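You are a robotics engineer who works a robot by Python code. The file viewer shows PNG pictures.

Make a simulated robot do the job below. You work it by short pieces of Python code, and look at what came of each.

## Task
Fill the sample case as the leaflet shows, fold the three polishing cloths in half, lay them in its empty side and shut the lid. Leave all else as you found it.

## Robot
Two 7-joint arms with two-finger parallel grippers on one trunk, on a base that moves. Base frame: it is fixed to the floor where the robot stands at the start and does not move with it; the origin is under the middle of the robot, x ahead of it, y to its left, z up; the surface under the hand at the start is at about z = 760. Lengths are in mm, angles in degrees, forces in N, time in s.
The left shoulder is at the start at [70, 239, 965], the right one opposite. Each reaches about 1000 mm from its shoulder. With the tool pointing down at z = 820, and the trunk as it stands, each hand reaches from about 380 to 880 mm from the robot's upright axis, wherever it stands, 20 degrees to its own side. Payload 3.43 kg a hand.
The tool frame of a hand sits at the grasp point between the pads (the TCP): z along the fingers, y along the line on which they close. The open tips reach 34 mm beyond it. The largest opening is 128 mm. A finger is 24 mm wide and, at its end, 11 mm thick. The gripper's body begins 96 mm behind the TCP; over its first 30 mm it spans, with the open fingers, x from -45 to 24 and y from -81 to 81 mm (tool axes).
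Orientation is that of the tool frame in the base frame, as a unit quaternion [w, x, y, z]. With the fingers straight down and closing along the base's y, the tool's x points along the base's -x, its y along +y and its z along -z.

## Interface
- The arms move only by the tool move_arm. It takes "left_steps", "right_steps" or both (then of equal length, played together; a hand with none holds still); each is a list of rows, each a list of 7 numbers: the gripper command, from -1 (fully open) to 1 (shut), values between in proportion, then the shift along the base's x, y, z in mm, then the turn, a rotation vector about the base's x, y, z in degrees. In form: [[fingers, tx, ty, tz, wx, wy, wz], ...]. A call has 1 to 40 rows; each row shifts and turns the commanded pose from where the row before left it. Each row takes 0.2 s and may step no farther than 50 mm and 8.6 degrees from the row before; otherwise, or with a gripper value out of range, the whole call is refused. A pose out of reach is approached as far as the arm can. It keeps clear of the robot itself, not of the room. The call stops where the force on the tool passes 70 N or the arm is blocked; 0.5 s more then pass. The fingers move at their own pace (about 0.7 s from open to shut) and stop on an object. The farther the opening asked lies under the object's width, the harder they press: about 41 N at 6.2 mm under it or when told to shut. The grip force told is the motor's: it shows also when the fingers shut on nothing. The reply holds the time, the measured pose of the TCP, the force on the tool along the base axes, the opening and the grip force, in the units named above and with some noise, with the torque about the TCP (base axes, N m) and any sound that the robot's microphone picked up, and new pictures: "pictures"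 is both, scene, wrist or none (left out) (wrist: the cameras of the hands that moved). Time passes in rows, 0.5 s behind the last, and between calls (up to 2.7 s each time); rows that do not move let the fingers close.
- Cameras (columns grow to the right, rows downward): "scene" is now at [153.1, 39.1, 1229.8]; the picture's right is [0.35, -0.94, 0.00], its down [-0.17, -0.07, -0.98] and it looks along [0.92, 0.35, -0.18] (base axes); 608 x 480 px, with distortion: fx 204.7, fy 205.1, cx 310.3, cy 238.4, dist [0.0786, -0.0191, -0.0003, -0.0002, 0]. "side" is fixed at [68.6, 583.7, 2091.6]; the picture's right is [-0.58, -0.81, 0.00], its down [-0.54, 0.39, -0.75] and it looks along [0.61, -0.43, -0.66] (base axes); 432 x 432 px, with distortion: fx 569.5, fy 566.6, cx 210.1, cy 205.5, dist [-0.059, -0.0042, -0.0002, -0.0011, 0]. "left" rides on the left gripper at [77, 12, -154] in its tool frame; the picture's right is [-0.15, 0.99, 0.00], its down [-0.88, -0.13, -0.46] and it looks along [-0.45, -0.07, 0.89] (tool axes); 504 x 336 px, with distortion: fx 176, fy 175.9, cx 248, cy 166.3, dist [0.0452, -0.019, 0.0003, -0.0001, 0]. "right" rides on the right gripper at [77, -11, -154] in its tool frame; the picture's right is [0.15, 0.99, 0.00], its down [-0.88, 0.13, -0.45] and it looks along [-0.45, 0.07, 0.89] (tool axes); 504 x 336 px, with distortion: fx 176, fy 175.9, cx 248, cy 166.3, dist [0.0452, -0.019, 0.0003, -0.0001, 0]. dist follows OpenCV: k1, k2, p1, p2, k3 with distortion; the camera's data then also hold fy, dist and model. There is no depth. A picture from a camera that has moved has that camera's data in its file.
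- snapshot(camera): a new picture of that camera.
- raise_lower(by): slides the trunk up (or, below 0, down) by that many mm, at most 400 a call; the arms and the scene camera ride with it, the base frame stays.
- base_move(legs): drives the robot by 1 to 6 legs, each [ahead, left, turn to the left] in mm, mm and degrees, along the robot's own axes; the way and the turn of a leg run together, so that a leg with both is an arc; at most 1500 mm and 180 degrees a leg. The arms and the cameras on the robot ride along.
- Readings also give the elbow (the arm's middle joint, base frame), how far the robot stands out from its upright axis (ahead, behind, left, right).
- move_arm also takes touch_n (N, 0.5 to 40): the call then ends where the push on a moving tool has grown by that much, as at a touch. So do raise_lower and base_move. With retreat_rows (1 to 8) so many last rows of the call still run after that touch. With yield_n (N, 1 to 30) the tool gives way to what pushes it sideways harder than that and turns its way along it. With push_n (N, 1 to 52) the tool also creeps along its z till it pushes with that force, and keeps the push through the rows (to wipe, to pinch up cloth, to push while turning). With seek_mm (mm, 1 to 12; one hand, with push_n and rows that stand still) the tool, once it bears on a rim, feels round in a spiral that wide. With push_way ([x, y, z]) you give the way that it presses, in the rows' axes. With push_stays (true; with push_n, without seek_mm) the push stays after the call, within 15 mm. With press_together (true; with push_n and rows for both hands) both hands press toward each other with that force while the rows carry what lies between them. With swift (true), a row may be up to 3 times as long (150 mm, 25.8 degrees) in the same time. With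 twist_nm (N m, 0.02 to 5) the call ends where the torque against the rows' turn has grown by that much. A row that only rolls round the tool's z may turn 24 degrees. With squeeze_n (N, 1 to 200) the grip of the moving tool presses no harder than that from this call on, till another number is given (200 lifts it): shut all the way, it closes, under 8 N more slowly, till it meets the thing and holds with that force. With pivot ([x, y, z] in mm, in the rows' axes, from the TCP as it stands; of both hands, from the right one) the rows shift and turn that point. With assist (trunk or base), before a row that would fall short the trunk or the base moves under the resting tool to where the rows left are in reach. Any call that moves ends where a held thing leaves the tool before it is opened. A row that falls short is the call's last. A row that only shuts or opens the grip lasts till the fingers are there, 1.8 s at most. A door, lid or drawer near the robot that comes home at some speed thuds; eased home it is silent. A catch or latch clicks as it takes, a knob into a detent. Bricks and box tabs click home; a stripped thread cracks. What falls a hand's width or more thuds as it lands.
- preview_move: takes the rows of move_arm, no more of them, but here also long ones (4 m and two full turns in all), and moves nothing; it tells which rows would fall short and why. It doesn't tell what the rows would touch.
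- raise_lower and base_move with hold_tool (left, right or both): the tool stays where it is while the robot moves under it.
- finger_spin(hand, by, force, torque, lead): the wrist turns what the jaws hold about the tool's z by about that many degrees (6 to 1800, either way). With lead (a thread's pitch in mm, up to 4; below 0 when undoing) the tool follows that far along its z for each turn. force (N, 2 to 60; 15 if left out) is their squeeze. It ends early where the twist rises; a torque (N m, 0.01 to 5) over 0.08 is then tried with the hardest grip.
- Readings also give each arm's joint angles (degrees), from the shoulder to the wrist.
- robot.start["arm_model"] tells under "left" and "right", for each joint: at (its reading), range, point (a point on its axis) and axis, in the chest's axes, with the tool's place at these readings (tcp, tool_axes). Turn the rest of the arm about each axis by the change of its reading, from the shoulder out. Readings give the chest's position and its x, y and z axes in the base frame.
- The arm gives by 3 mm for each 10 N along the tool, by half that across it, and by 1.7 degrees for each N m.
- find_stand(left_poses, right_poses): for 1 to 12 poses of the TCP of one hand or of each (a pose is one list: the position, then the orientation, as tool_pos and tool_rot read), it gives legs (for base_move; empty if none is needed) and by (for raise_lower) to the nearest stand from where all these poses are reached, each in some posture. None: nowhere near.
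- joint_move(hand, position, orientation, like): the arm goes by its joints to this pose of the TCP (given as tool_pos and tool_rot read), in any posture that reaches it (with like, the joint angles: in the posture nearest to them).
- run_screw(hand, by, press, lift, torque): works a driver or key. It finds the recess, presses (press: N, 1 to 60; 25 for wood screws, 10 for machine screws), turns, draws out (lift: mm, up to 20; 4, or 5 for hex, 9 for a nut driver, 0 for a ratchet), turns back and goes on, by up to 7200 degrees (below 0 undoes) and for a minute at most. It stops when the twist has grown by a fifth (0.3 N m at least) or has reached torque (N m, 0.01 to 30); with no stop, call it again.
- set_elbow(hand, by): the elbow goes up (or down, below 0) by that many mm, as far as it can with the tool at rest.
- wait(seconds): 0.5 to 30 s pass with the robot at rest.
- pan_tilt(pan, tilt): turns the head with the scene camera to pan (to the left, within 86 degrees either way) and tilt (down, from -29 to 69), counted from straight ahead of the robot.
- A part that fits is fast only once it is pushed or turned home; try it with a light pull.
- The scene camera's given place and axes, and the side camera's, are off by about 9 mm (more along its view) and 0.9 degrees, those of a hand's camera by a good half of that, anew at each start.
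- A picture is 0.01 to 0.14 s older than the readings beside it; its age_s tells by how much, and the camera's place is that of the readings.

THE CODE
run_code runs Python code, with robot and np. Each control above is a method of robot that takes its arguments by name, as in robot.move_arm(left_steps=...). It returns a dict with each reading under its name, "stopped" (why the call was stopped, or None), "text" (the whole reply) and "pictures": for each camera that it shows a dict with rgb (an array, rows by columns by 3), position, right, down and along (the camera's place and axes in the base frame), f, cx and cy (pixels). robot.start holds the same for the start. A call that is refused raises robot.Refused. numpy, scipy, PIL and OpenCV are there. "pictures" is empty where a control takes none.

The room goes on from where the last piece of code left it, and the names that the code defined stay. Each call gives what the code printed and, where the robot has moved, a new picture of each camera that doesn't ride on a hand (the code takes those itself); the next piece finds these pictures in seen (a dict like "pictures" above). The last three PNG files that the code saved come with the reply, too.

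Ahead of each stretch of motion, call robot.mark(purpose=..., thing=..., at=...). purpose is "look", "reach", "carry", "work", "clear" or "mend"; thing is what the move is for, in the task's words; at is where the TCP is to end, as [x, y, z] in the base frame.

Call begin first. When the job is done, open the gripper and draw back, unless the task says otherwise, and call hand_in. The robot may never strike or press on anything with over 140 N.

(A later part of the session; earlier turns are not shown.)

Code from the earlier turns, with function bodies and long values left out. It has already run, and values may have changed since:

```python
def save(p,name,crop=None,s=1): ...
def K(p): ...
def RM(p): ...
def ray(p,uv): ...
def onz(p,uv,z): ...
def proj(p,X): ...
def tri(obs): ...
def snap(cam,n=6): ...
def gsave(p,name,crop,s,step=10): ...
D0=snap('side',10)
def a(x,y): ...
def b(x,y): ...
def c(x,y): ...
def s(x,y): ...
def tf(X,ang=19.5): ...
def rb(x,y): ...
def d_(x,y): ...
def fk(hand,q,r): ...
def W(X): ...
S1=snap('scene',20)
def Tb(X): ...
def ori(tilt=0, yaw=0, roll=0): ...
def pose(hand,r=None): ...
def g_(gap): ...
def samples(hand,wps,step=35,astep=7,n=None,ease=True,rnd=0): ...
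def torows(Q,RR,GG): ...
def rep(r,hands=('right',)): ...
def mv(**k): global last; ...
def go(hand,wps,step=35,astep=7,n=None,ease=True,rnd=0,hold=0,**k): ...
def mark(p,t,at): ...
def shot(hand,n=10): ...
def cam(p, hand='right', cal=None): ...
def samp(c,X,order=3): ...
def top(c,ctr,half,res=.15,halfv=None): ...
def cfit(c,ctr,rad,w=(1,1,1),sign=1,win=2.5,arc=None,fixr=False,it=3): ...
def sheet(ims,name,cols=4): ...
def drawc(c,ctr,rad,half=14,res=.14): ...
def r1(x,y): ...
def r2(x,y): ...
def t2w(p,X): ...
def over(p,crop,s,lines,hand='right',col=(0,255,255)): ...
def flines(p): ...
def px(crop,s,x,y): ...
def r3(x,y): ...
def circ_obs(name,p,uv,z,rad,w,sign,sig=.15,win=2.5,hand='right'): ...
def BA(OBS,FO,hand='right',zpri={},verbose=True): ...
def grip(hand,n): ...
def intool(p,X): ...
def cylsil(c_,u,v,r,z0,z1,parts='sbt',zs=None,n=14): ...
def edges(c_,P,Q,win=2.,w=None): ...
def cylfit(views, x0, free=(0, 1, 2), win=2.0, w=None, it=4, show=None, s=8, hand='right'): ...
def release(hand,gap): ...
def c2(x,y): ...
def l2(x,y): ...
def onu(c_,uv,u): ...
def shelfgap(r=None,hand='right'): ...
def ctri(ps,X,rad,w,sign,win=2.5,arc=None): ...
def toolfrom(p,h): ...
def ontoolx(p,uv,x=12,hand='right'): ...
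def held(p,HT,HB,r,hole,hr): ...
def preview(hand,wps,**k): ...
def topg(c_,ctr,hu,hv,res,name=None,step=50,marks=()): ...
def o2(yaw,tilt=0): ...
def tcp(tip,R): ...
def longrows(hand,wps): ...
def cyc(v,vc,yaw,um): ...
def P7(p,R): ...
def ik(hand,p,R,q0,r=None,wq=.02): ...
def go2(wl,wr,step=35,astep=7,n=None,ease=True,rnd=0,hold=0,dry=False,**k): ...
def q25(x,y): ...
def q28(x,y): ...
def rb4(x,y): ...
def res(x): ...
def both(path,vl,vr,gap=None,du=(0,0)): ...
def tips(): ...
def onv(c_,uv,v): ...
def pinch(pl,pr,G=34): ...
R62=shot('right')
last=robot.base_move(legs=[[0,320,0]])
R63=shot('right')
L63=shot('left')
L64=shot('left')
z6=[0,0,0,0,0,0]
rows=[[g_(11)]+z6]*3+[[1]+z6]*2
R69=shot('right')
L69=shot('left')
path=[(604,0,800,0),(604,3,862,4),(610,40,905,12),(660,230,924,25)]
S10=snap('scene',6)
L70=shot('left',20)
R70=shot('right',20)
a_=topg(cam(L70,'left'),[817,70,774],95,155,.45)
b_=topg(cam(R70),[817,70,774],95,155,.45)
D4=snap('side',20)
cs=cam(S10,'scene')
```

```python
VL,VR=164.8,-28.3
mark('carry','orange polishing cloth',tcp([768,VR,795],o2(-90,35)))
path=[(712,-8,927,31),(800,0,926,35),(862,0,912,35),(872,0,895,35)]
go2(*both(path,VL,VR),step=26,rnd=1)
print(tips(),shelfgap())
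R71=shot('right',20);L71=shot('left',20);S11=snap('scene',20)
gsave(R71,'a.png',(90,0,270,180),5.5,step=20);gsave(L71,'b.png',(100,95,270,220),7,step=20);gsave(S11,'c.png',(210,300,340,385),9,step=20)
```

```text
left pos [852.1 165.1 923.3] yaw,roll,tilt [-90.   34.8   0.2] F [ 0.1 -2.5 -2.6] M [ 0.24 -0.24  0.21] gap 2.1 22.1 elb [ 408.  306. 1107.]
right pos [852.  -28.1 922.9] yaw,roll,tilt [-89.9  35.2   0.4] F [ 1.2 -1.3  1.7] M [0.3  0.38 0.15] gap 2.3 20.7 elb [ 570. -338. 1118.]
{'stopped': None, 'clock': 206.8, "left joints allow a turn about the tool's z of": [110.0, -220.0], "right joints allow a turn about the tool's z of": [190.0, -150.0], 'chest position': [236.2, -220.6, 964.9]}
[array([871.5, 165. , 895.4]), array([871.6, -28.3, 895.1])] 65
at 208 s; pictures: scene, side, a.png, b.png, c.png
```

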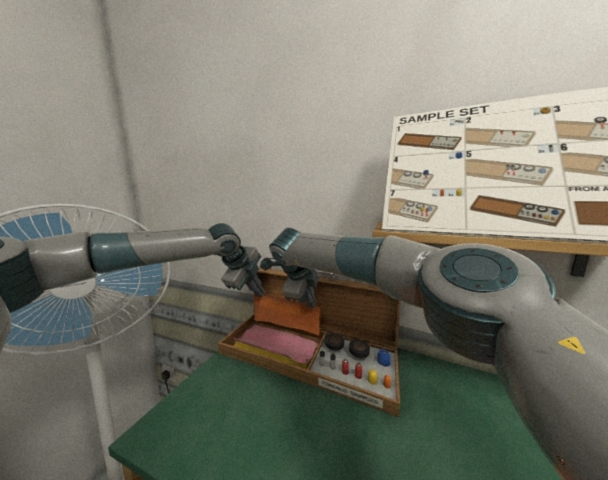

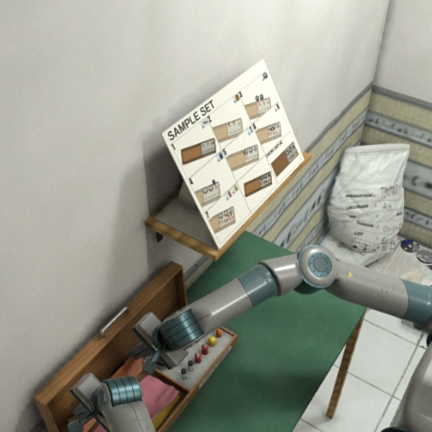

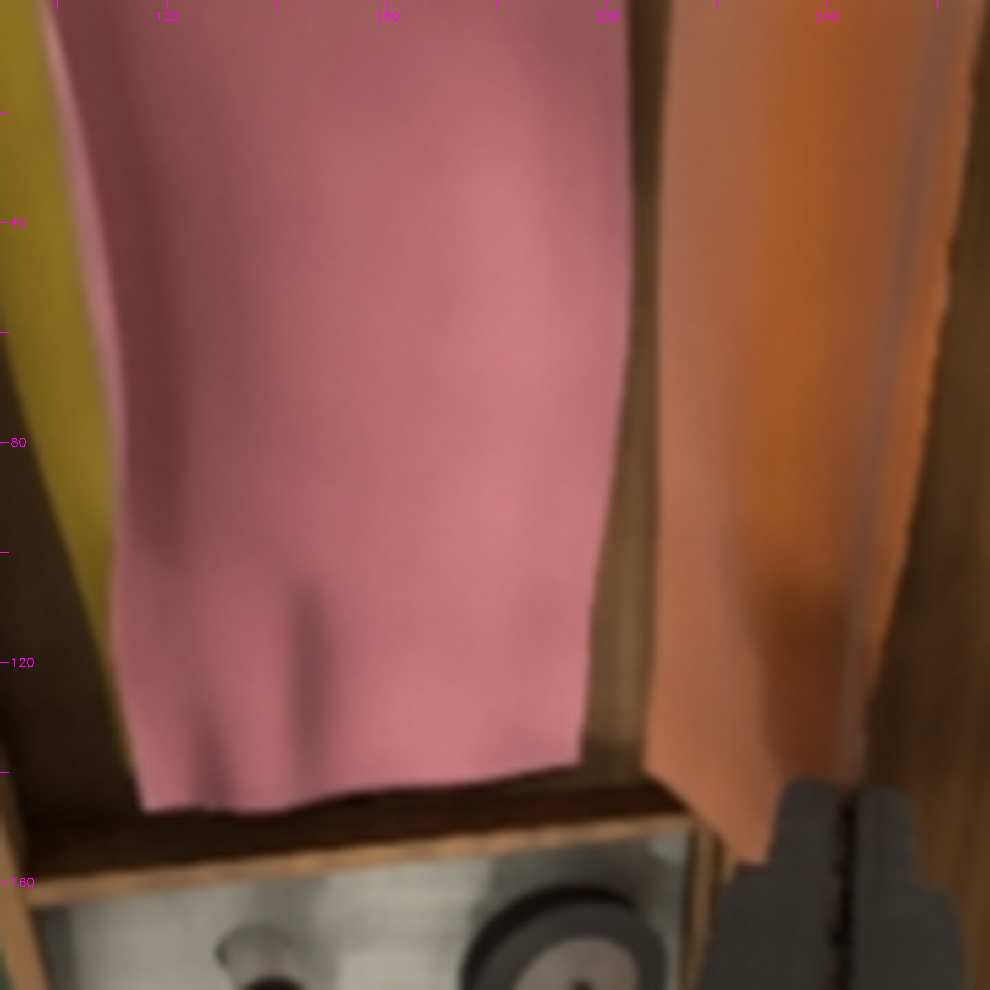

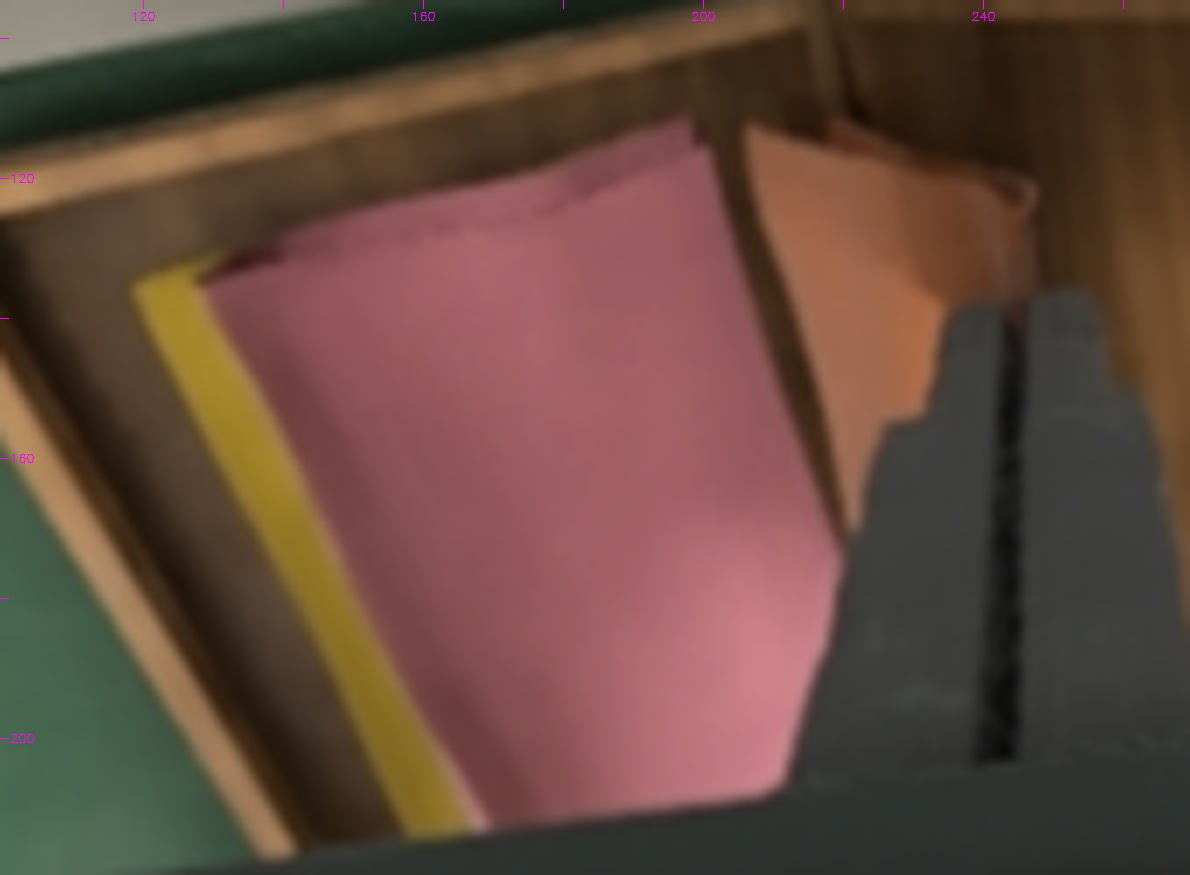

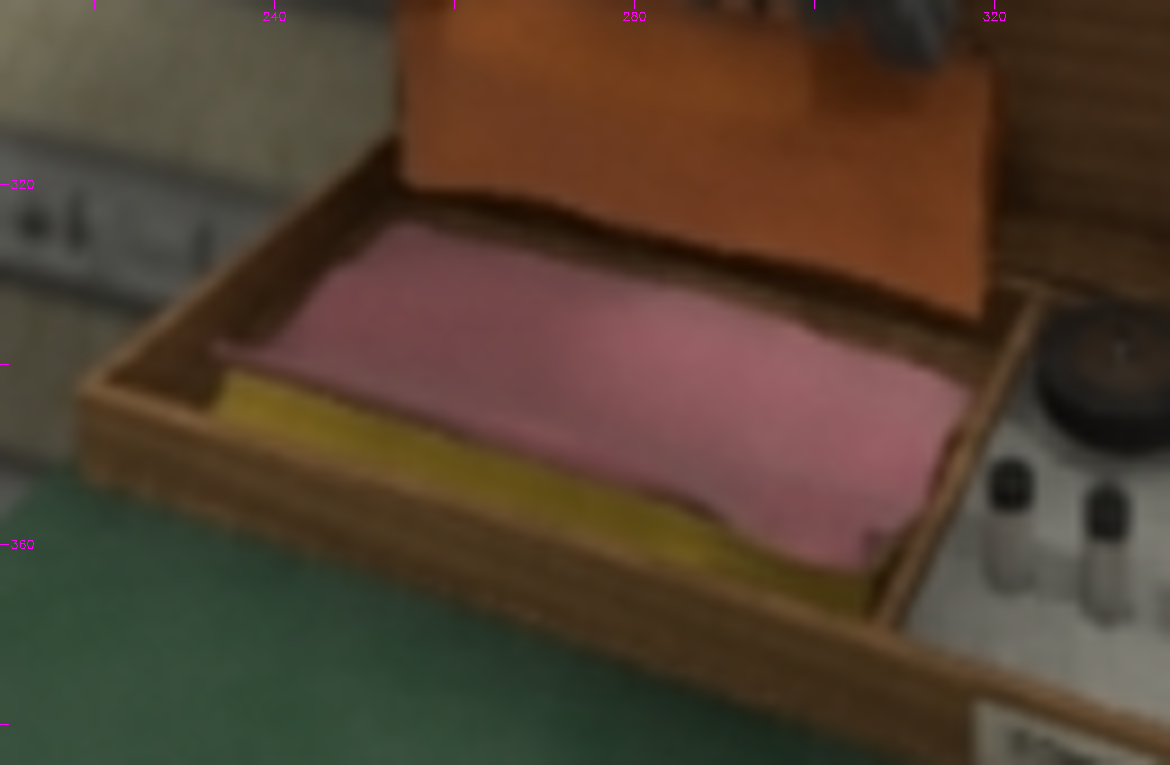

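```python
cs=cam(S11,'scene');cl=cam(L71,'left');cl0=cam(L70,'left')
print('pink crease left',tri([(cl,px((100,95),7,197,288)),(cs,px((210,300),9,215,348)),(cl0,px((235,35),6,143,115))]))
print('yellow crease left',tri([(cl,px((100,95),7,133,287)),(cl0,px((235,35),6,78,138))]))
print('pink far left (top)',tri([(cl,px((100,95),7,711,145)),(cl0,px((235,35),6,405,87))]))
print('pink crease right',tri([(cam(R71),px((90,0),5.5,143,812)),(cam(R70),px((100,0),3,497,301))]))
print('pink far right',tri([(cam(R71),px((90,0),5.5,580,763)),(cam(R70),px((100,0),3,608,309))]))
# crease top in the middle: intersect the silhouette seen from behind with that seen from the head
for uv in [px((90,0),5.5,50,30),px((90,0),5.5,95,250),px((90,0),5.5,118,450)]:
    print([onz(cam(R71),uv,z).round(1).tolist() for z in (780,785,790)])
for uv in [px((210,300),9,400,395),px((210,300),9,560,440),px((210,300),9,680,485)]:
    print([onz(cs,uv,z).round(1).tolist() for z in (780,785,790)])
```

```text
pink crease left (array([763.1, 192.9, 791.3]), [[-0.1, -0.4], [-0.6, 0.4], [1.0, 0.8]])
yellow crease left (array([752.4, 192. , 767.2]), [[-0.6, -0.5], [0.3, 0.5]])
pink far left (top) (array([868.6, 191.9, 773.2]), [[-0.4, -0.4], [0.2, 0.4]])
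pink crease right (array([760.6, -57. , 788.5]), [[0.2, 0.2], [-0.1, -0.2]])
pink far right (array([864.6, -56.4, 773.5]), [[-0.2, -0.3], [0.1, 0.3]])
[[768.8, 81.8, 780.0], [768.7, 81.2, 785.0], [768.5, 80.5, 790.0]]
[[770.1, 50.4, 780.0], [769.9, 50.3, 785.0], [769.7, 50.3, 790.0]]
[[768.1, 16.6, 780.0], [768.0, 17.2, 785.0], [767.8, 17.8, 790.0]]
[[780.0, 126.9, 780.0], [774.6, 122.7, 785.0], [769.3, 118.5, 790.0]]
[[781.1, 63.5, 780.0], [775.7, 60.0, 785.0], [770.3, 56.5, 790.0]]
[[777.8, 16.3, 780.0], [772.5, 13.3, 785.0], [767.1, 10.4, 790.0]]
at 208 s; pictures: none, as the robot has not moved
```

```python
path2=[(869,0,883,35),(857,0,872,35),(827,0,843,35),(796,0,815,37),(770,0,797,40)]
go2(*both(path2,VL,VR),step=10,rnd=1)
print(tips())
R72=shot('right');L72=shot('left')
gsave(R72,'a.png',(150,0,400,230),4,step=20);gsave(L72,'b.png',(170,70,340,210),6,step=20)
```

```text
left pos [748.5 164.8 823.1] yaw,roll,tilt [-89.7  40.   -0.1] F [ 1.1 -1.3 -3.2] M [ 0.14 -0.21  0.11] gap 2.3 23.2 elb [ 321.  359. 1040.]
right pos [747.6 -28.2 822.7] yaw,roll,tilt [-90.2  39.8  -0.4] F [ 2.  -0.3  2.1] M [0.1  0.54 0.01] gap 2.3 20.9 elb [ 576. -350. 1119.]
{'stopped': None, 'clock': 212.1, "left joints allow a turn about the tool's z of": [210.0, -210.0], "right joints allow a turn about the tool's z of": [180.0, -80.0], 'chest position': [235.7, -220.8, 965.0]}
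[array([770.4, 164.9, 797. ]), array([769.3, -28. , 796.6])]
at 212 s; pictures: scene, side, a.png, b.png
```

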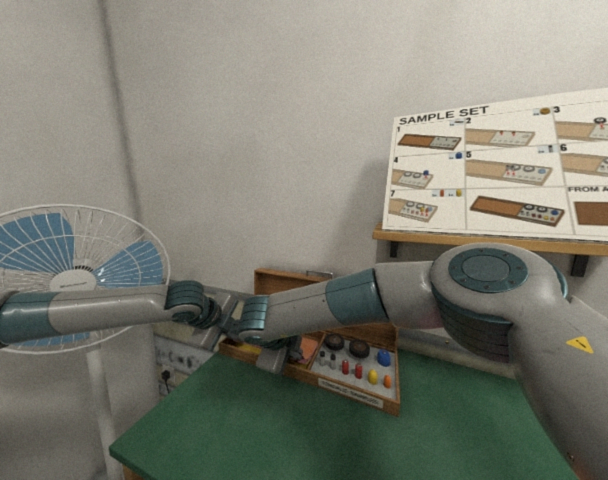

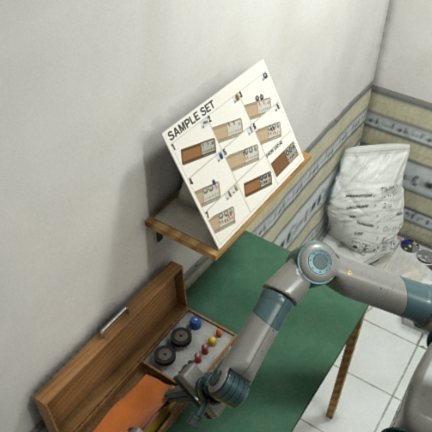

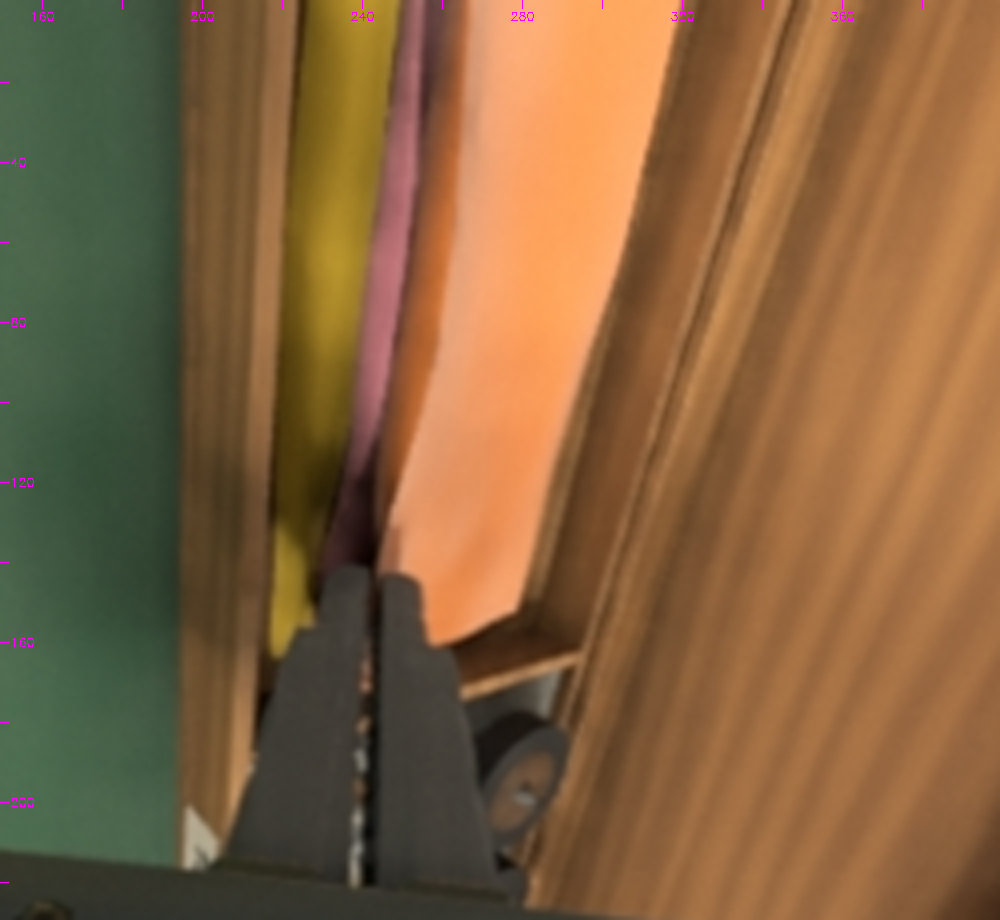

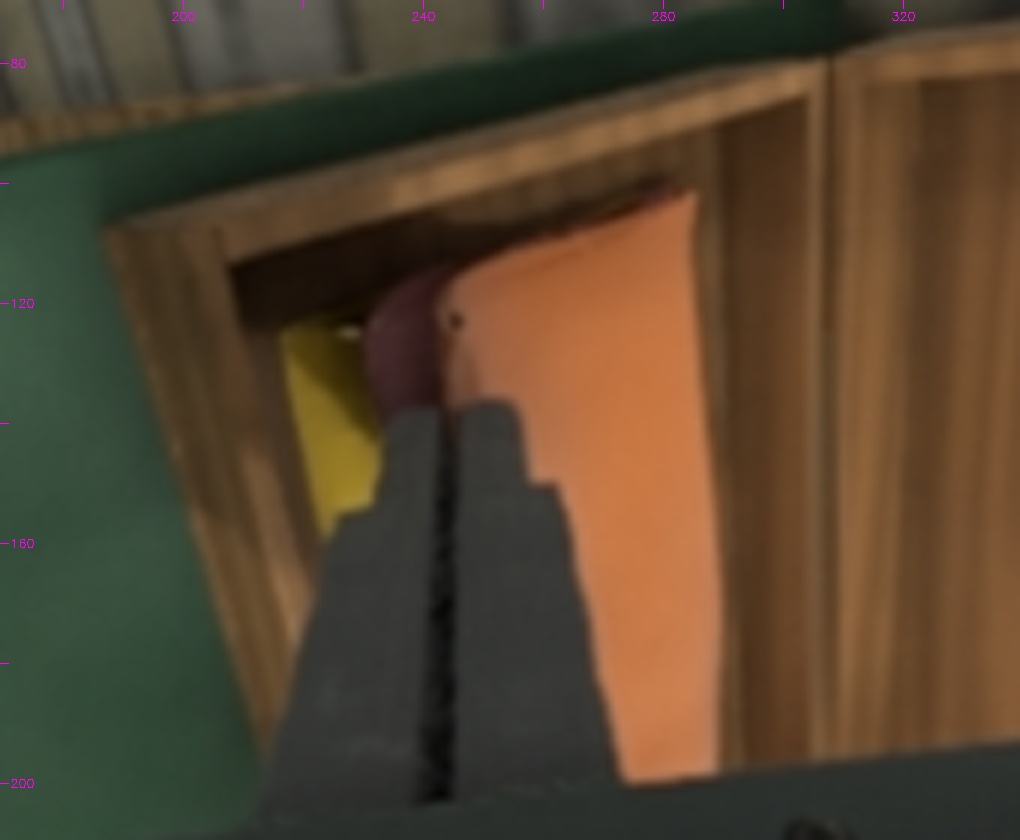

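```python
a_=topg(cam(L72,'left'),[817,70,777],95,155,.45);b_=topg(cam(R72),[817,70,777],95,155,.45);sheet([a_,b_],'a.png')
D5=snap('side',20);gsave(D5,'c.png',(85,365,185,432),11,step=10)
print(onz(cam(L72,'left'),px((170,70),6,697,190),777),onz(cam(R72),px((150,0),4,518,608),777))
```

```text
[868.37797596 196.68279524 777.        ] [866.50837699 -50.96620923 777.        ]
at 212 s; pictures: a.png, c.png
```

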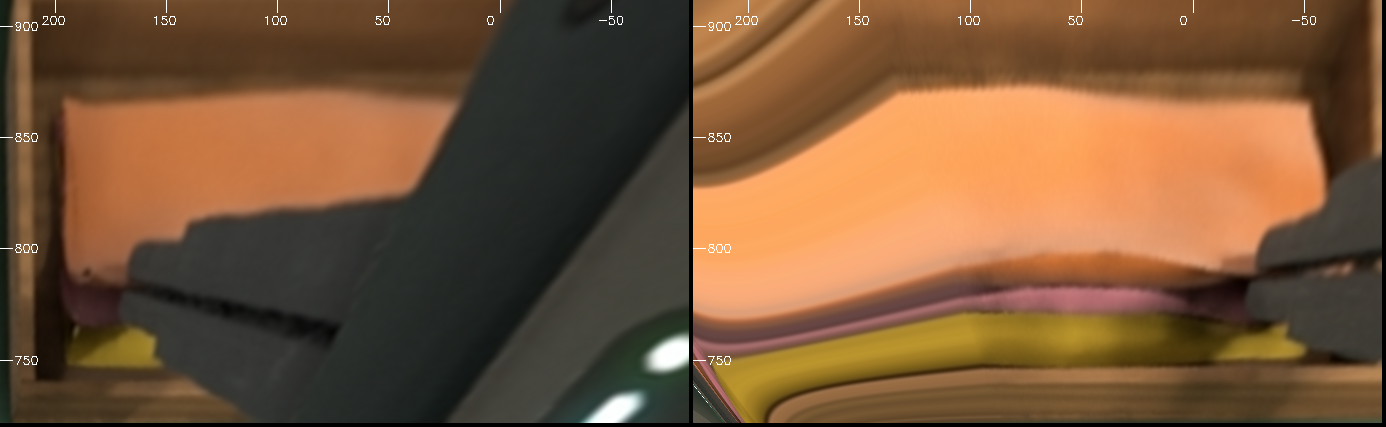

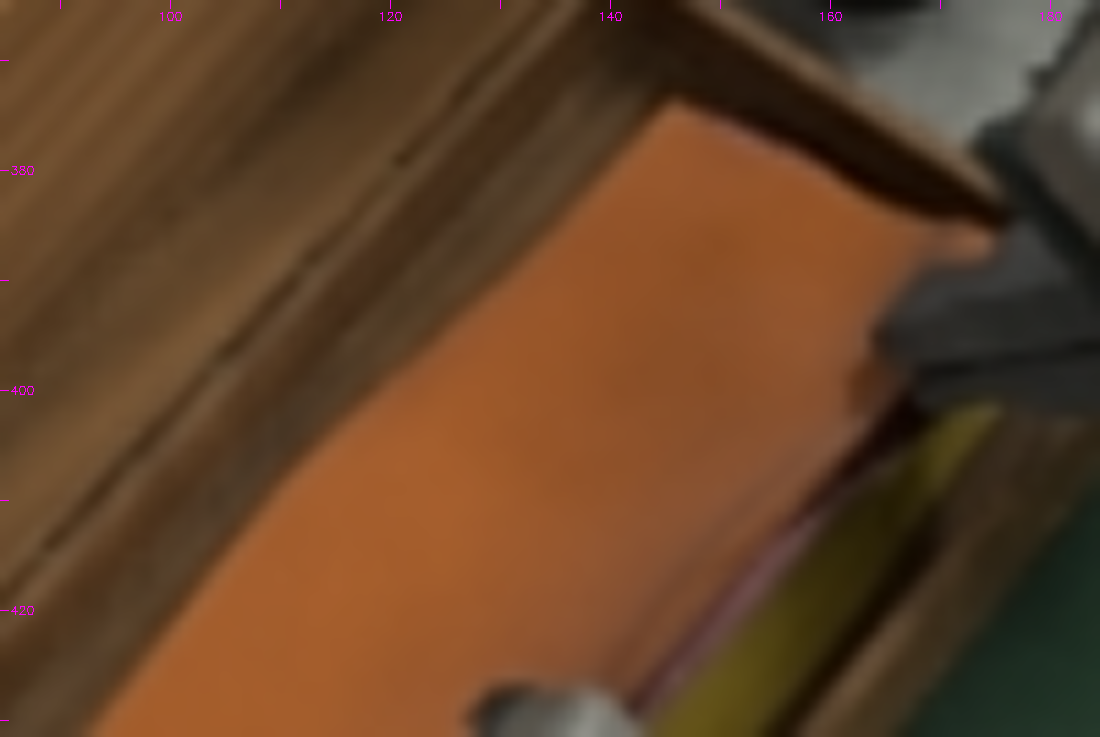

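```python
go2(*both([(762,0,799,45)],VL,VR),step=4,astep=2.5,ease=False)
mark('clear','orange polishing cloth',tcp([720,VR,870],o2(-90,35)))
mv(left_steps=[[g_(14),0,0,0,0,0,0]],right_steps=[[g_(14),0,0,0,0,0,0]])
go2(*both([(744,0,818,45,14),(715,0,880,35,30)],VL,VR),step=18,rnd=1)
R73=shot('right',16);L73=shot('left',16);D6=snap('side',16);S12=snap('scene',10)
gsave(R73,'a.png',(180,0,380,200),4.5,step=20);gsave(L73,'b.png',(180,70,340,210),6,step=20);gsave(D6,'c.png',(85,365,185,432),10,step=10)
```

```text
left pos [737.7 164.5 823.1] yaw,roll,tilt [-89.8  45.2   0.4] F [ 1.5 -2.7 -4. ] M [ 0.34 -0.31  0.35] gap 2.3 22.4 elb [ 300.  368. 1020.]
right pos [738.4 -28.2 823.2] yaw,roll,tilt [-89.8  45.1   0.1] F [ 2.5 -1.3  1.9] M [0.18 0.58 0.12] gap 2.3 20.7 elb [ 573. -344. 1120.]
{'stopped': None, 'clock': 213.3, "left joints allow a turn about the tool's z of": [230.0, -210.0], "right joints allow a turn about the tool's z of": [180.0, -20.0], 'chest position': [235.5, -220.7, 965.8]}
left pos [737.9 164.6 823.1] yaw,roll,tilt [-89.8  45.2   0.4] F [ 1.6 -2.7 -3.7] M [ 0.31 -0.28  0.34] gap 14.3 0.0 elb [ 300.  368. 1020.]
right pos [738.9 -28.5 823. ] yaw,roll,tilt [-89.8  45.    0.1] F [ 2.1 -1.8  2.1] M [0.24 0.52 0.17] gap 14.3 0.1 elb [ 574. -344. 1120.]
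{'stopped': None, 'clock': 214.0, "left joints allow a turn about the tool's z of": [230.0, -210.0], "right joints allow a turn about the tool's z of": [180.0, -20.0], 'chest position': [235.5, -220.8, 965.8]}
left pos [695.4 164.4 907.5] yaw,roll,tilt [-90.4  35.3  -0.4] F [ 0.9 -1.7 -2.5] M [ 0.21 -0.16  0.16] gap 29.6 0.2 elb [ 293.  365. 1046.]
right pos [694.8 -28.3 908.1] yaw,roll,tilt [-90.   35.3  -0. ] F [ 1.8 -0.5  1. ] M [0.1  0.38 0.03] gap 29.1 0.1 elb [ 562. -364. 1163.]
{'stopped': None, 'clock': 216.3, "left joints allow a turn about the tool's z of": [120.0, -210.0], "right joints allow a turn about the tool's z of": [160.0, -180.0], 'chest position': [235.5, -220.9, 965.2]}
at 216 s; pictures: scene, side, a.png, b.png, c.png
```

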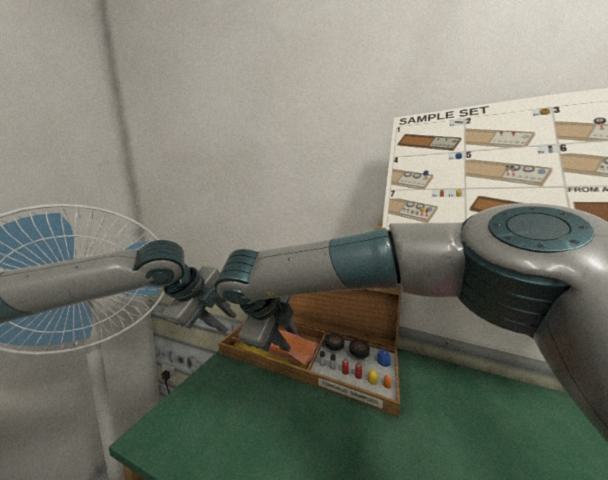

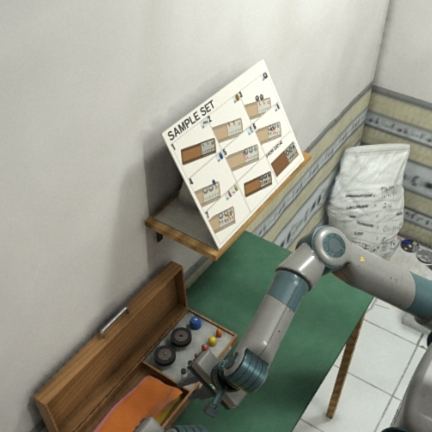

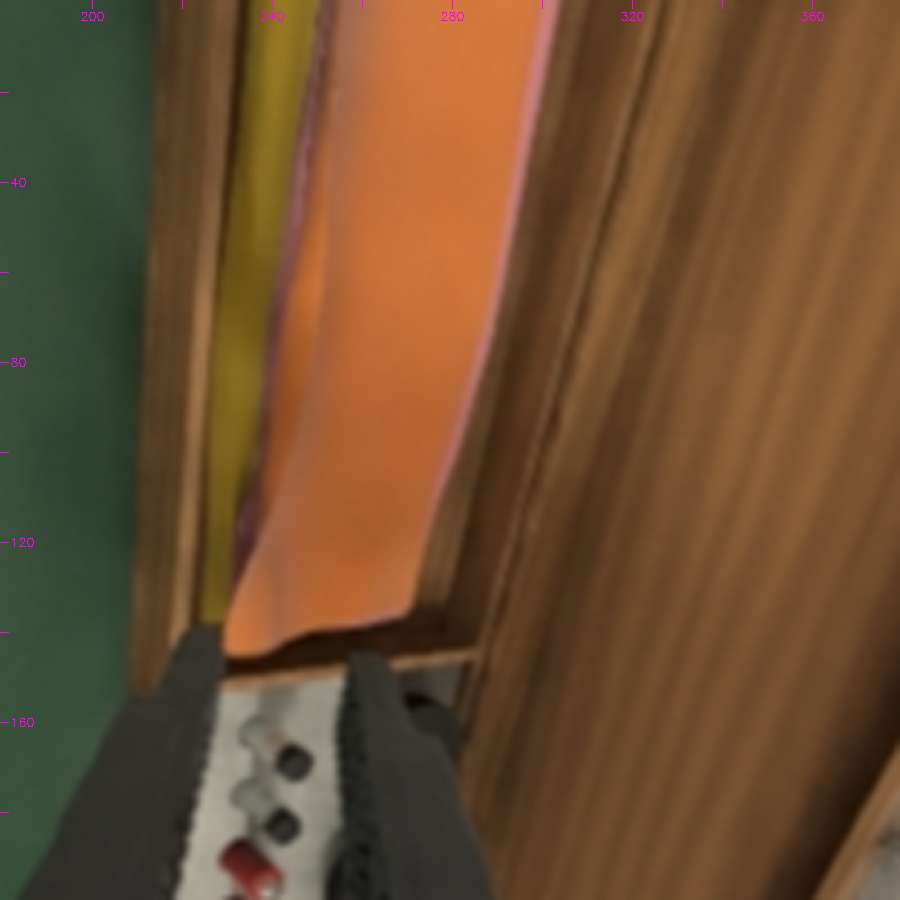

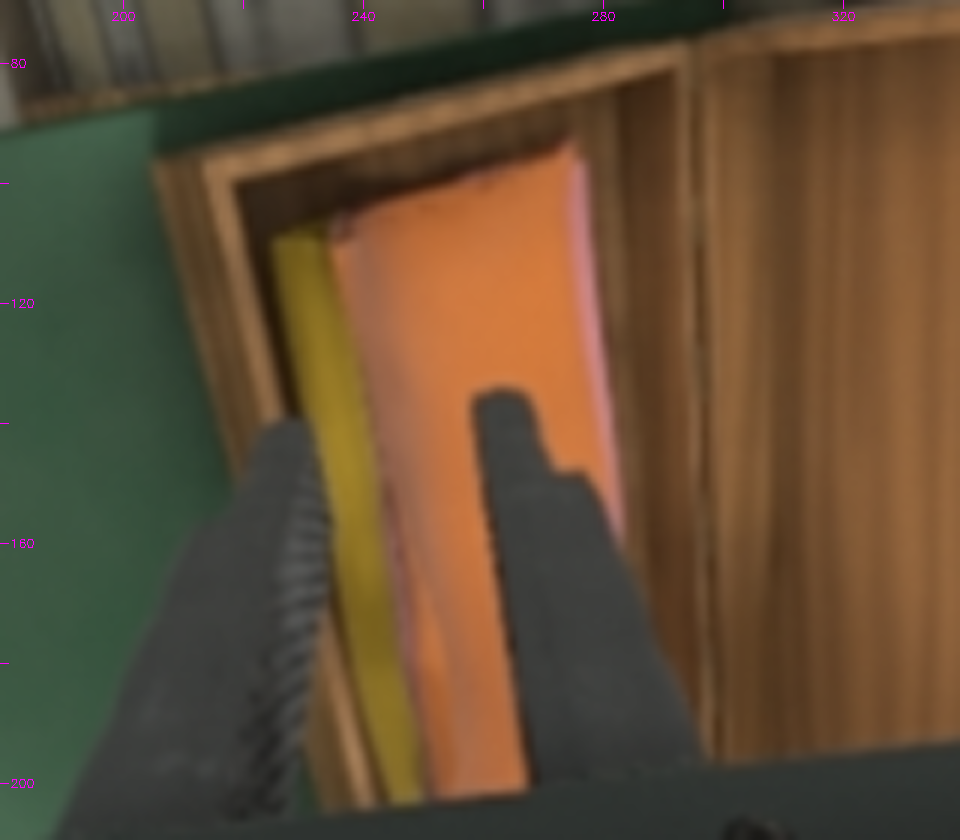

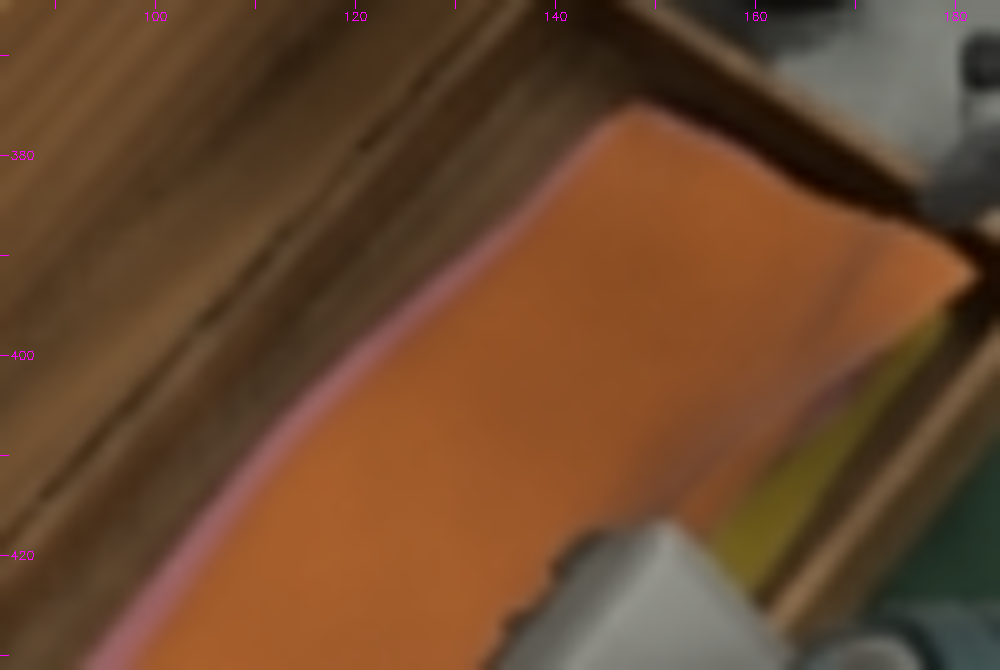

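```python
a_=topg(cam(L73,'left'),[817,70,790],95,155,.45);b_=topg(cam(R73),[817,70,790],95,155,.45);c_=topg(cam(D6,'side'),[817,70,790],95,155,.45);d_=topg(cam(S12,'scene'),[817,70,790],95,155,.45);sheet([a_,b_,c_,d_],'a.png',2)
print('orange crease right',tri([(cam(R73),px((180,0),4.5,222,657)),(cam(D6,'side'),px((85,365),10,980,272))]))
print('orange far right',tri([(cam(R73),px((180,0),4.5,412,610)),(cam(D6,'side'),px((85,365),10,636,100))]))
gsave(R71,'b.png',(290,100,420,240),7,step=10);gsave(S1,'c.png',(255,255,435,370),7,step=10)
```

```text
orange crease right (array([751. , -58. , 796.4]), [[-0.0, -0.1], [0.0, -0.1]])
orange far right (array([861.7, -53.3, 778.6]), [[0.1, 0.5], [-0.2, 0.3]])
at 216 s; pictures: a.png, b.png, c.png
```

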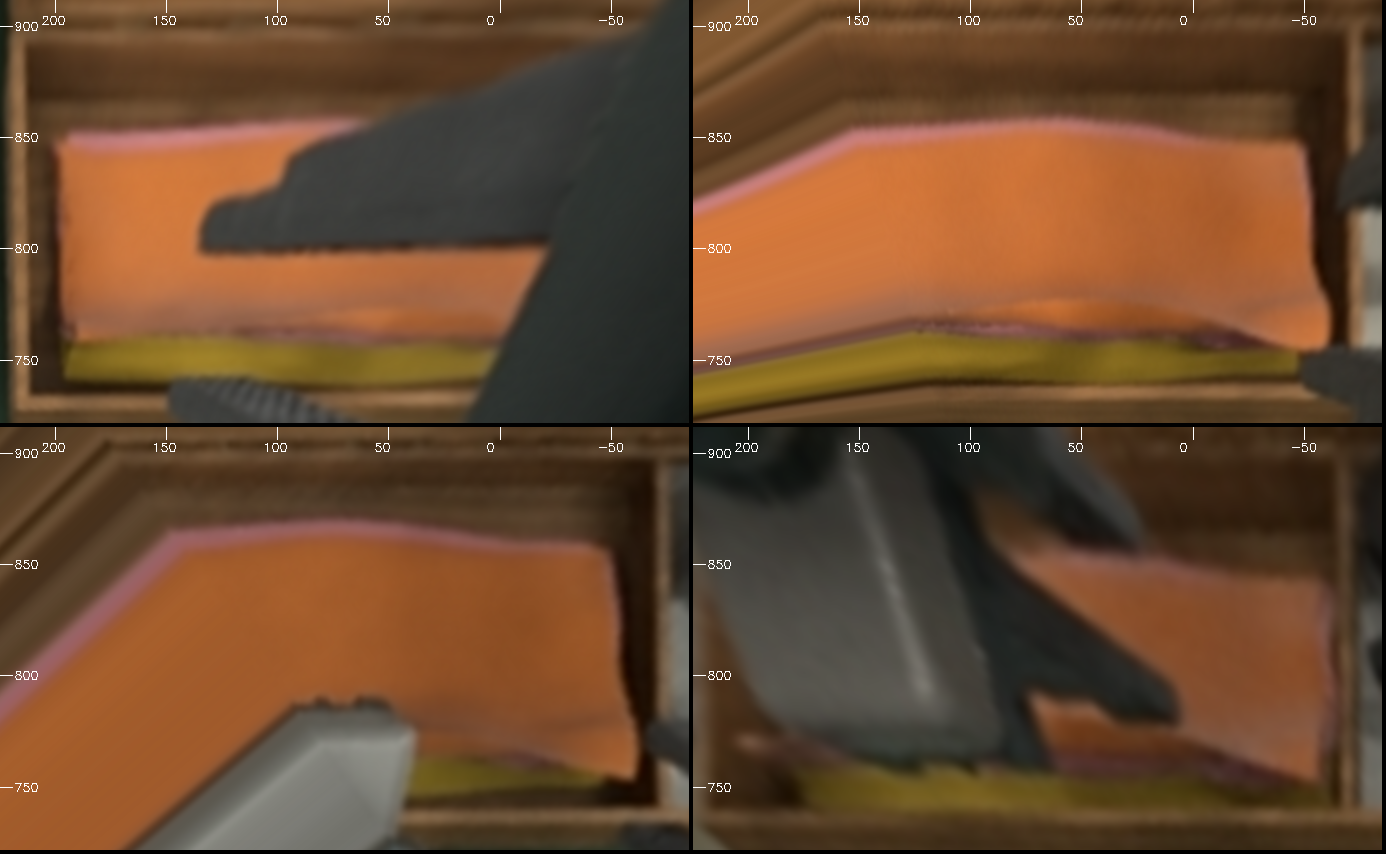

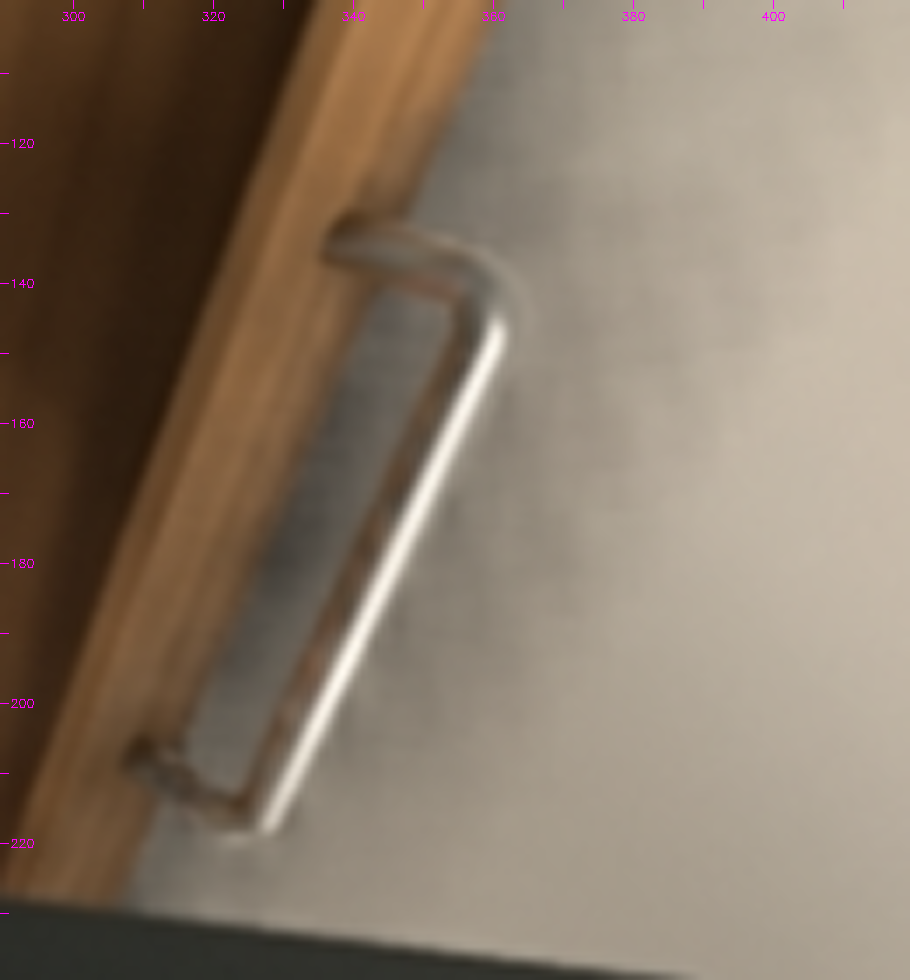

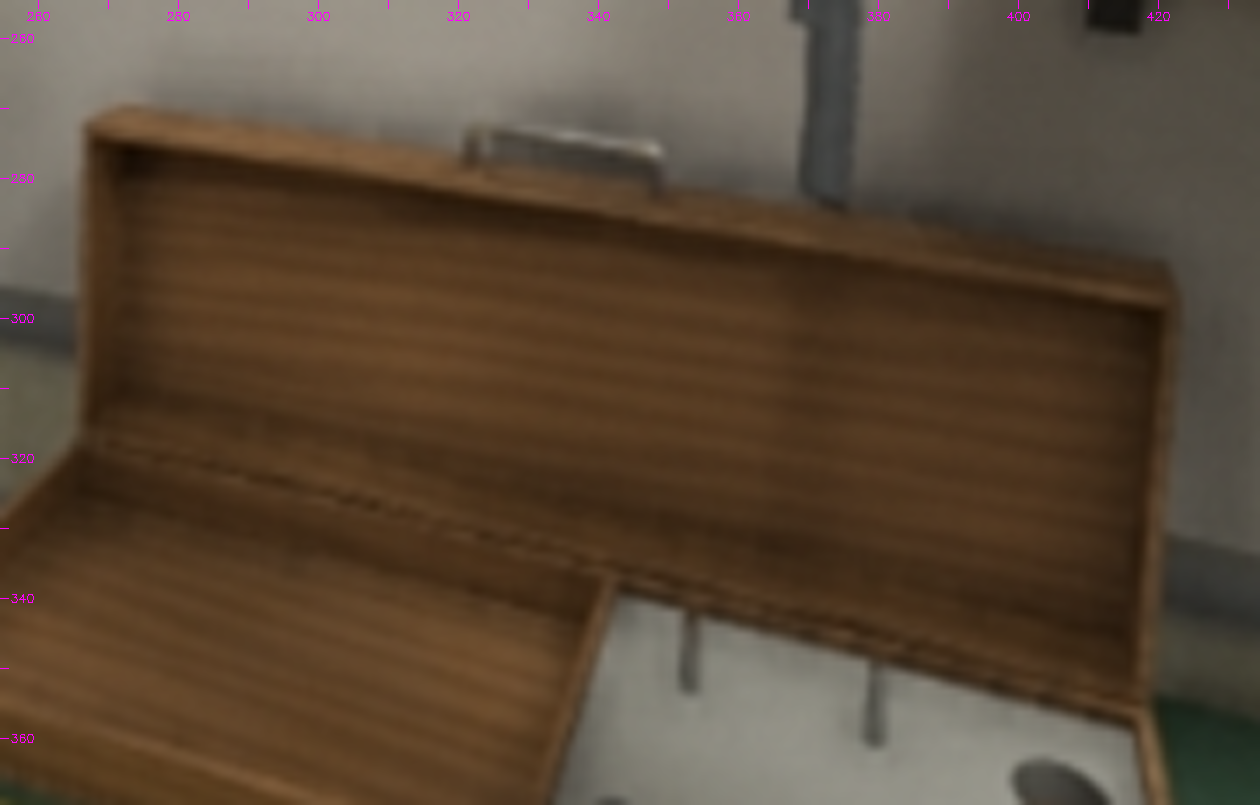

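```python
ims=[];HV=[(R71,'right'),(R70,'right'),(R73,'right'),(L70,'left'),(R63,'right'),(L63,'left'),(R72,'right'),(D0,'side')]
def hl(u,z,uf,zf,v0=7,v1=-79): return [[[uf,v0,zf],[u,v0,z],[u,v1,z],[uf,v1,zf]]]
def hview(L):
    ims=[]
    for p,h in HV:
        uv=proj(cam(p,h),L[0]);lo=np.maximum(uv.min(0)-10,0).astype(int);hi=np.minimum(uv.max(0)+10,[p['rgb'].shape[1],p['rgb'].shape[0]]).astype(int)
        if (hi-lo).min()<5: continue
        s_=min(400/(hi-lo)[1],380/(hi-lo)[0]);s_=int(s_);ims.append(over(p,(lo[0],lo[1],hi[0],hi[1]),s_,L,h))
    sheet(ims,'a.png',4)
print('left foot',tri([(cam(R71),px((290,100),7,348,240)),(cam(L70,'left'),px((100,40),3,940,337)),(cam(R70),px((100,0),3,946,433))]))
print('right foot',tri([(cam(R71),px((290,100),7,143,762)),(cam(L70,'left'),px((100,40),3,904,468))]))
print('right bend',tri([(cam(R71),px((290,100),7,252,820)),(cam(L70,'left'),px((100,40),3,945,480))]))
print('left bend',tri([(cam(R71),px((290,100),7,490,300)),(cam(D0,'side'),d_(407,527)),(cam(S1,'scene'),px((255,255),7,474,133))]))
hview(hl(936,984,934,962))
```

```text
left foot (array([1114.6,  -67.5,  889.2]), [[-2.9, 21.3], [1.2, -1.1], [2.9, -17.5]])
right foot (array([914.9, -65. , 971.8]), [[0.3, -1.3], [-0.1, 0.8]])
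right bend (array([ 710.7,   84.1, 1060.9]), [[-3.6, -0.5], [-2.4, -0.0]])
Traceback (most recent call last):
  File "code95", line 14, in <module>
    print('left bend',tri([(cam(R71),px((290,100),7,490,300)),(cam(D0,'side'),d_(407,527)),(cam(S1,'scene'),px((255,255),7,474,133))]))
                                                                              ~~^^^^^^^^^
TypeError: 'numpy.ndarray' object is not callable
at 216 s; pictures: none, as the robot has not moved
```

```python
def dd(x,y): return px((0,200),4,x,y)
def shifted(c_,d): q=dict(c_);q['position']=c_['position']+np.array(d,float);return q
SH=[-1,1.5,0];cd=shifted(cam(D0,'side'),SH);c1=shifted(cam(S1,'scene'),SH);cr=cam(R71)
print('left bend',tri([(cr,px((290,100),7,490,300)),(cd,dd(407,527)),(c1,px((255,255),7,474,133))]))
print('right bend',tri([(cr,px((290,100),7,252,820)),(cd,dd(508,433)),(c1,px((255,255),7,657,152))]))
print('left foot',tri([(cr,px((290,100),7,348,240)),(cd,dd(411,545)),(c1,px((255,255),7,470,168))]))
print('right foot',tri([(cr,px((290,100),7,143,762)),(cd,dd(511,449)),(c1,px((255,255),7,656,190))]))
print('lid rim top right',tri([(cd,b(262,233)),(c1,px((255,255),7,1180,303))]),'lid back top right',tri([(cd,b(213,207)),(c1,px((255,255),7,1170,262))]))
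print('lid back top left',tri([(cd,dd(134,790)),(c1,px((255,255),7,130,103)),(cam(L64,'left'),px((100,40),3,752,118))]))
print('lid rim top left',tri([(c1,px((255,255),7,87,123)),(cam(L64,'left'),px((100,40),3,682,144))]))
print('hinge left',onz(cam(L73,'left'),px((180,70),6,697,38),793),onz(cam(L72,'left'),px((170,70),6,833,57),793),'hinge right',onz(cam(R63),proj(cam(R63),[902,-285,793]),793))
print('wall at table',onz(cam(R62),[px((100,0),3.5,790,636),px((100,0),3.5,1000,100)],760))
hview(hl(936,984,934,962))
```

```text
left bend (array([933.4,  10.2, 981.1]), [[-0.8, -0.7], [0.1, -0.0], [0.1, -0.2]])
right bend (array([931.5, -76.8, 983.3]), [[-0.6, 1.0], [-0.4, -0.3], [-0.3, 0.2]])
left foot (array([932.7,  11.3, 963. ]), [[0.3, 0.1], [-0.0, 0.4], [0.2, -0.1]])
right foot (array([930.8, -78. , 965.5]), [[0.7, 0.2], [0.1, 0.0], [-0.0, 0.2]])
lid rim top right (array([ 917.8, -284.6,  958.5]), [[0.0, -0.1], [-0.1, 0.0]]) lid back top right (array([ 950.4, -284.2,  960.8]), [[0.1, -0.4], [-0.4, 0.2]])
lid back top left (array([951.4, 217.7, 959.2]), [[-0.8, -1.2], [-1.1, 0.9], [1.2, 2.7]])
lid rim top left (array([915.8, 218.3, 961.1]), [[-0.3, 0.6], [3.0, 0.4]])
hinge left [899.69457459 220.73425361 793.        ] [899.72425815 220.3086089  793.        ] hinge right [ 902. -285.  793.]
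wall at table [[ 969.11602854 -675.60797732  760.        ]
 [ 955.63841652 -314.68367091  760.        ]]
at 216 s; pictures: a.png
```

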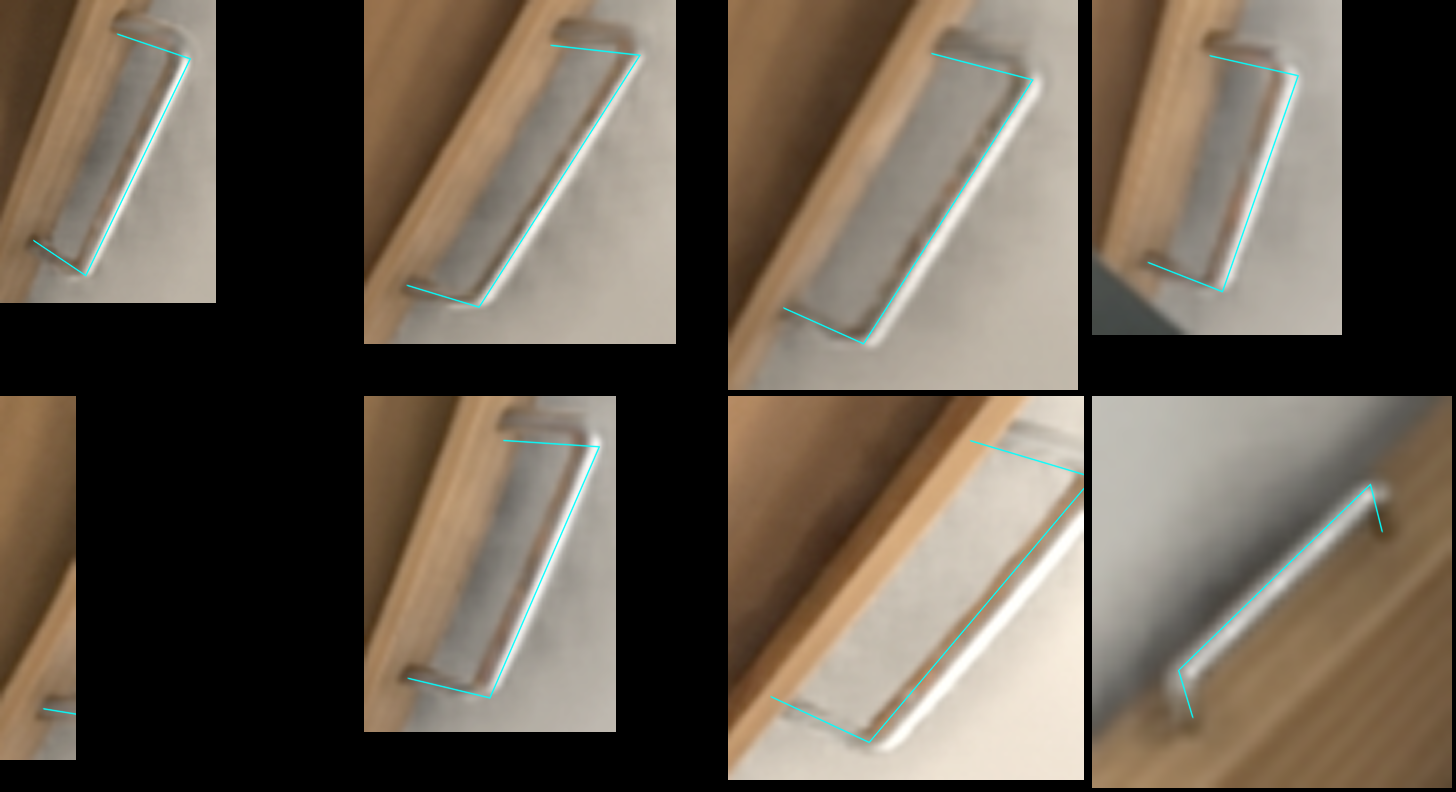

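```python
HG=np.array([901.,793.]);BAR=np.array([934.,983.])
def barpose(a,tilt,v=-34,depth=7,bar=None):
    d=(BAR if bar is None else bar)-HG;A=np.radians(a);q=HG+[d[0]*np.cos(A)-d[1]*np.sin(A),d[0]*np.sin(A)+d[1]*np.cos(A)];R=o2(-90,tilt)
    return np.array([q[0],v,q[1]])+R.apply([0,0,depth-34.]),R
def tp(u,v,z,t,g=None): R=o2(-90,t);return (tcp([u,v,z],R),R,g)
pat=[tp(775,75,855,15,0),tp(787,55,806,8,0),tp(768,55,797,8,0),tp(760,55,787,8,0),tp(757,55,825,10,0)]
lid=[barpose(0,50,depth=-45),barpose(0,50)]+[barpose(a,50-a*.15) for a in (20,40,60,80,95)]
RP=[(np.array([610,-340,930.]),ori(10,-45))]
Ll=[x[:2] for x in pat]+lid;Rr=RP*len(Ll)
print(robot.preview_move(left_steps=longrows('left',Ll),right_steps=longrows('right',Rr))['text'])
q=np.array(last['left_joint angles'])
for p,R in Ll:
    q,e,el=ik('left',p,R,q);print(p.round(),q.round(),round(e,1),el.round())
```

```text
every row is in reach
[766.  75. 888.] [-50. 127.  56. 104. 102. -74. -46.] 0.0 [ 436.  279. 1132.]
[782.  55. 840.] [-56. 132.  56.  98. 106. -74. -48.] 0.0 [ 478.  251. 1121.]
[763.  55. 831.] [-56. 131.  55. 102. 104. -73. -45.] 0.0 [ 468.  262. 1118.]
[755.  55. 821.] [-56. 130.  55. 104. 103. -72. -44.] 0.0 [ 465.  266. 1115.]
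[751.  55. 858.] [-52. 129.  56. 105. 104. -75. -44.] 0.0 [ 451.  270. 1129.]
[ 873.  -34. 1034.] [-48. 138.  64. 104.  76. -62. -24.] 0.0 [ 470.  220. 1180.]
[ 913.  -34. 1000.] [-53. 140.  63.  99.  73. -58. -24.] 0.0 [ 496.  207. 1163.]
[ 847.  -34. 1001.] [-48. 136.  63. 109.  75. -63. -21.] 0.0 [ 465.  231. 1173.]
[785. -34. 979.] [-45. 132.  63. 120.  76. -67. -16.] 0.0 [ 442.  252. 1171.]
[735. -34. 937.] [-46. 129.  62. 129.  75. -69. -10.] 0.0 [ 432.  267. 1159.]
[703. -34. 880.] [-49. 128.  60. 136.  70. -69.  -4.] 0.0 [ 438.  274. 1138.]
[693. -34. 831.] [-54. 128.  57. 138.  65. -69.   0.] 0.0 [ 453.  274. 1116.]
at 216 s; pictures: scene, side
```

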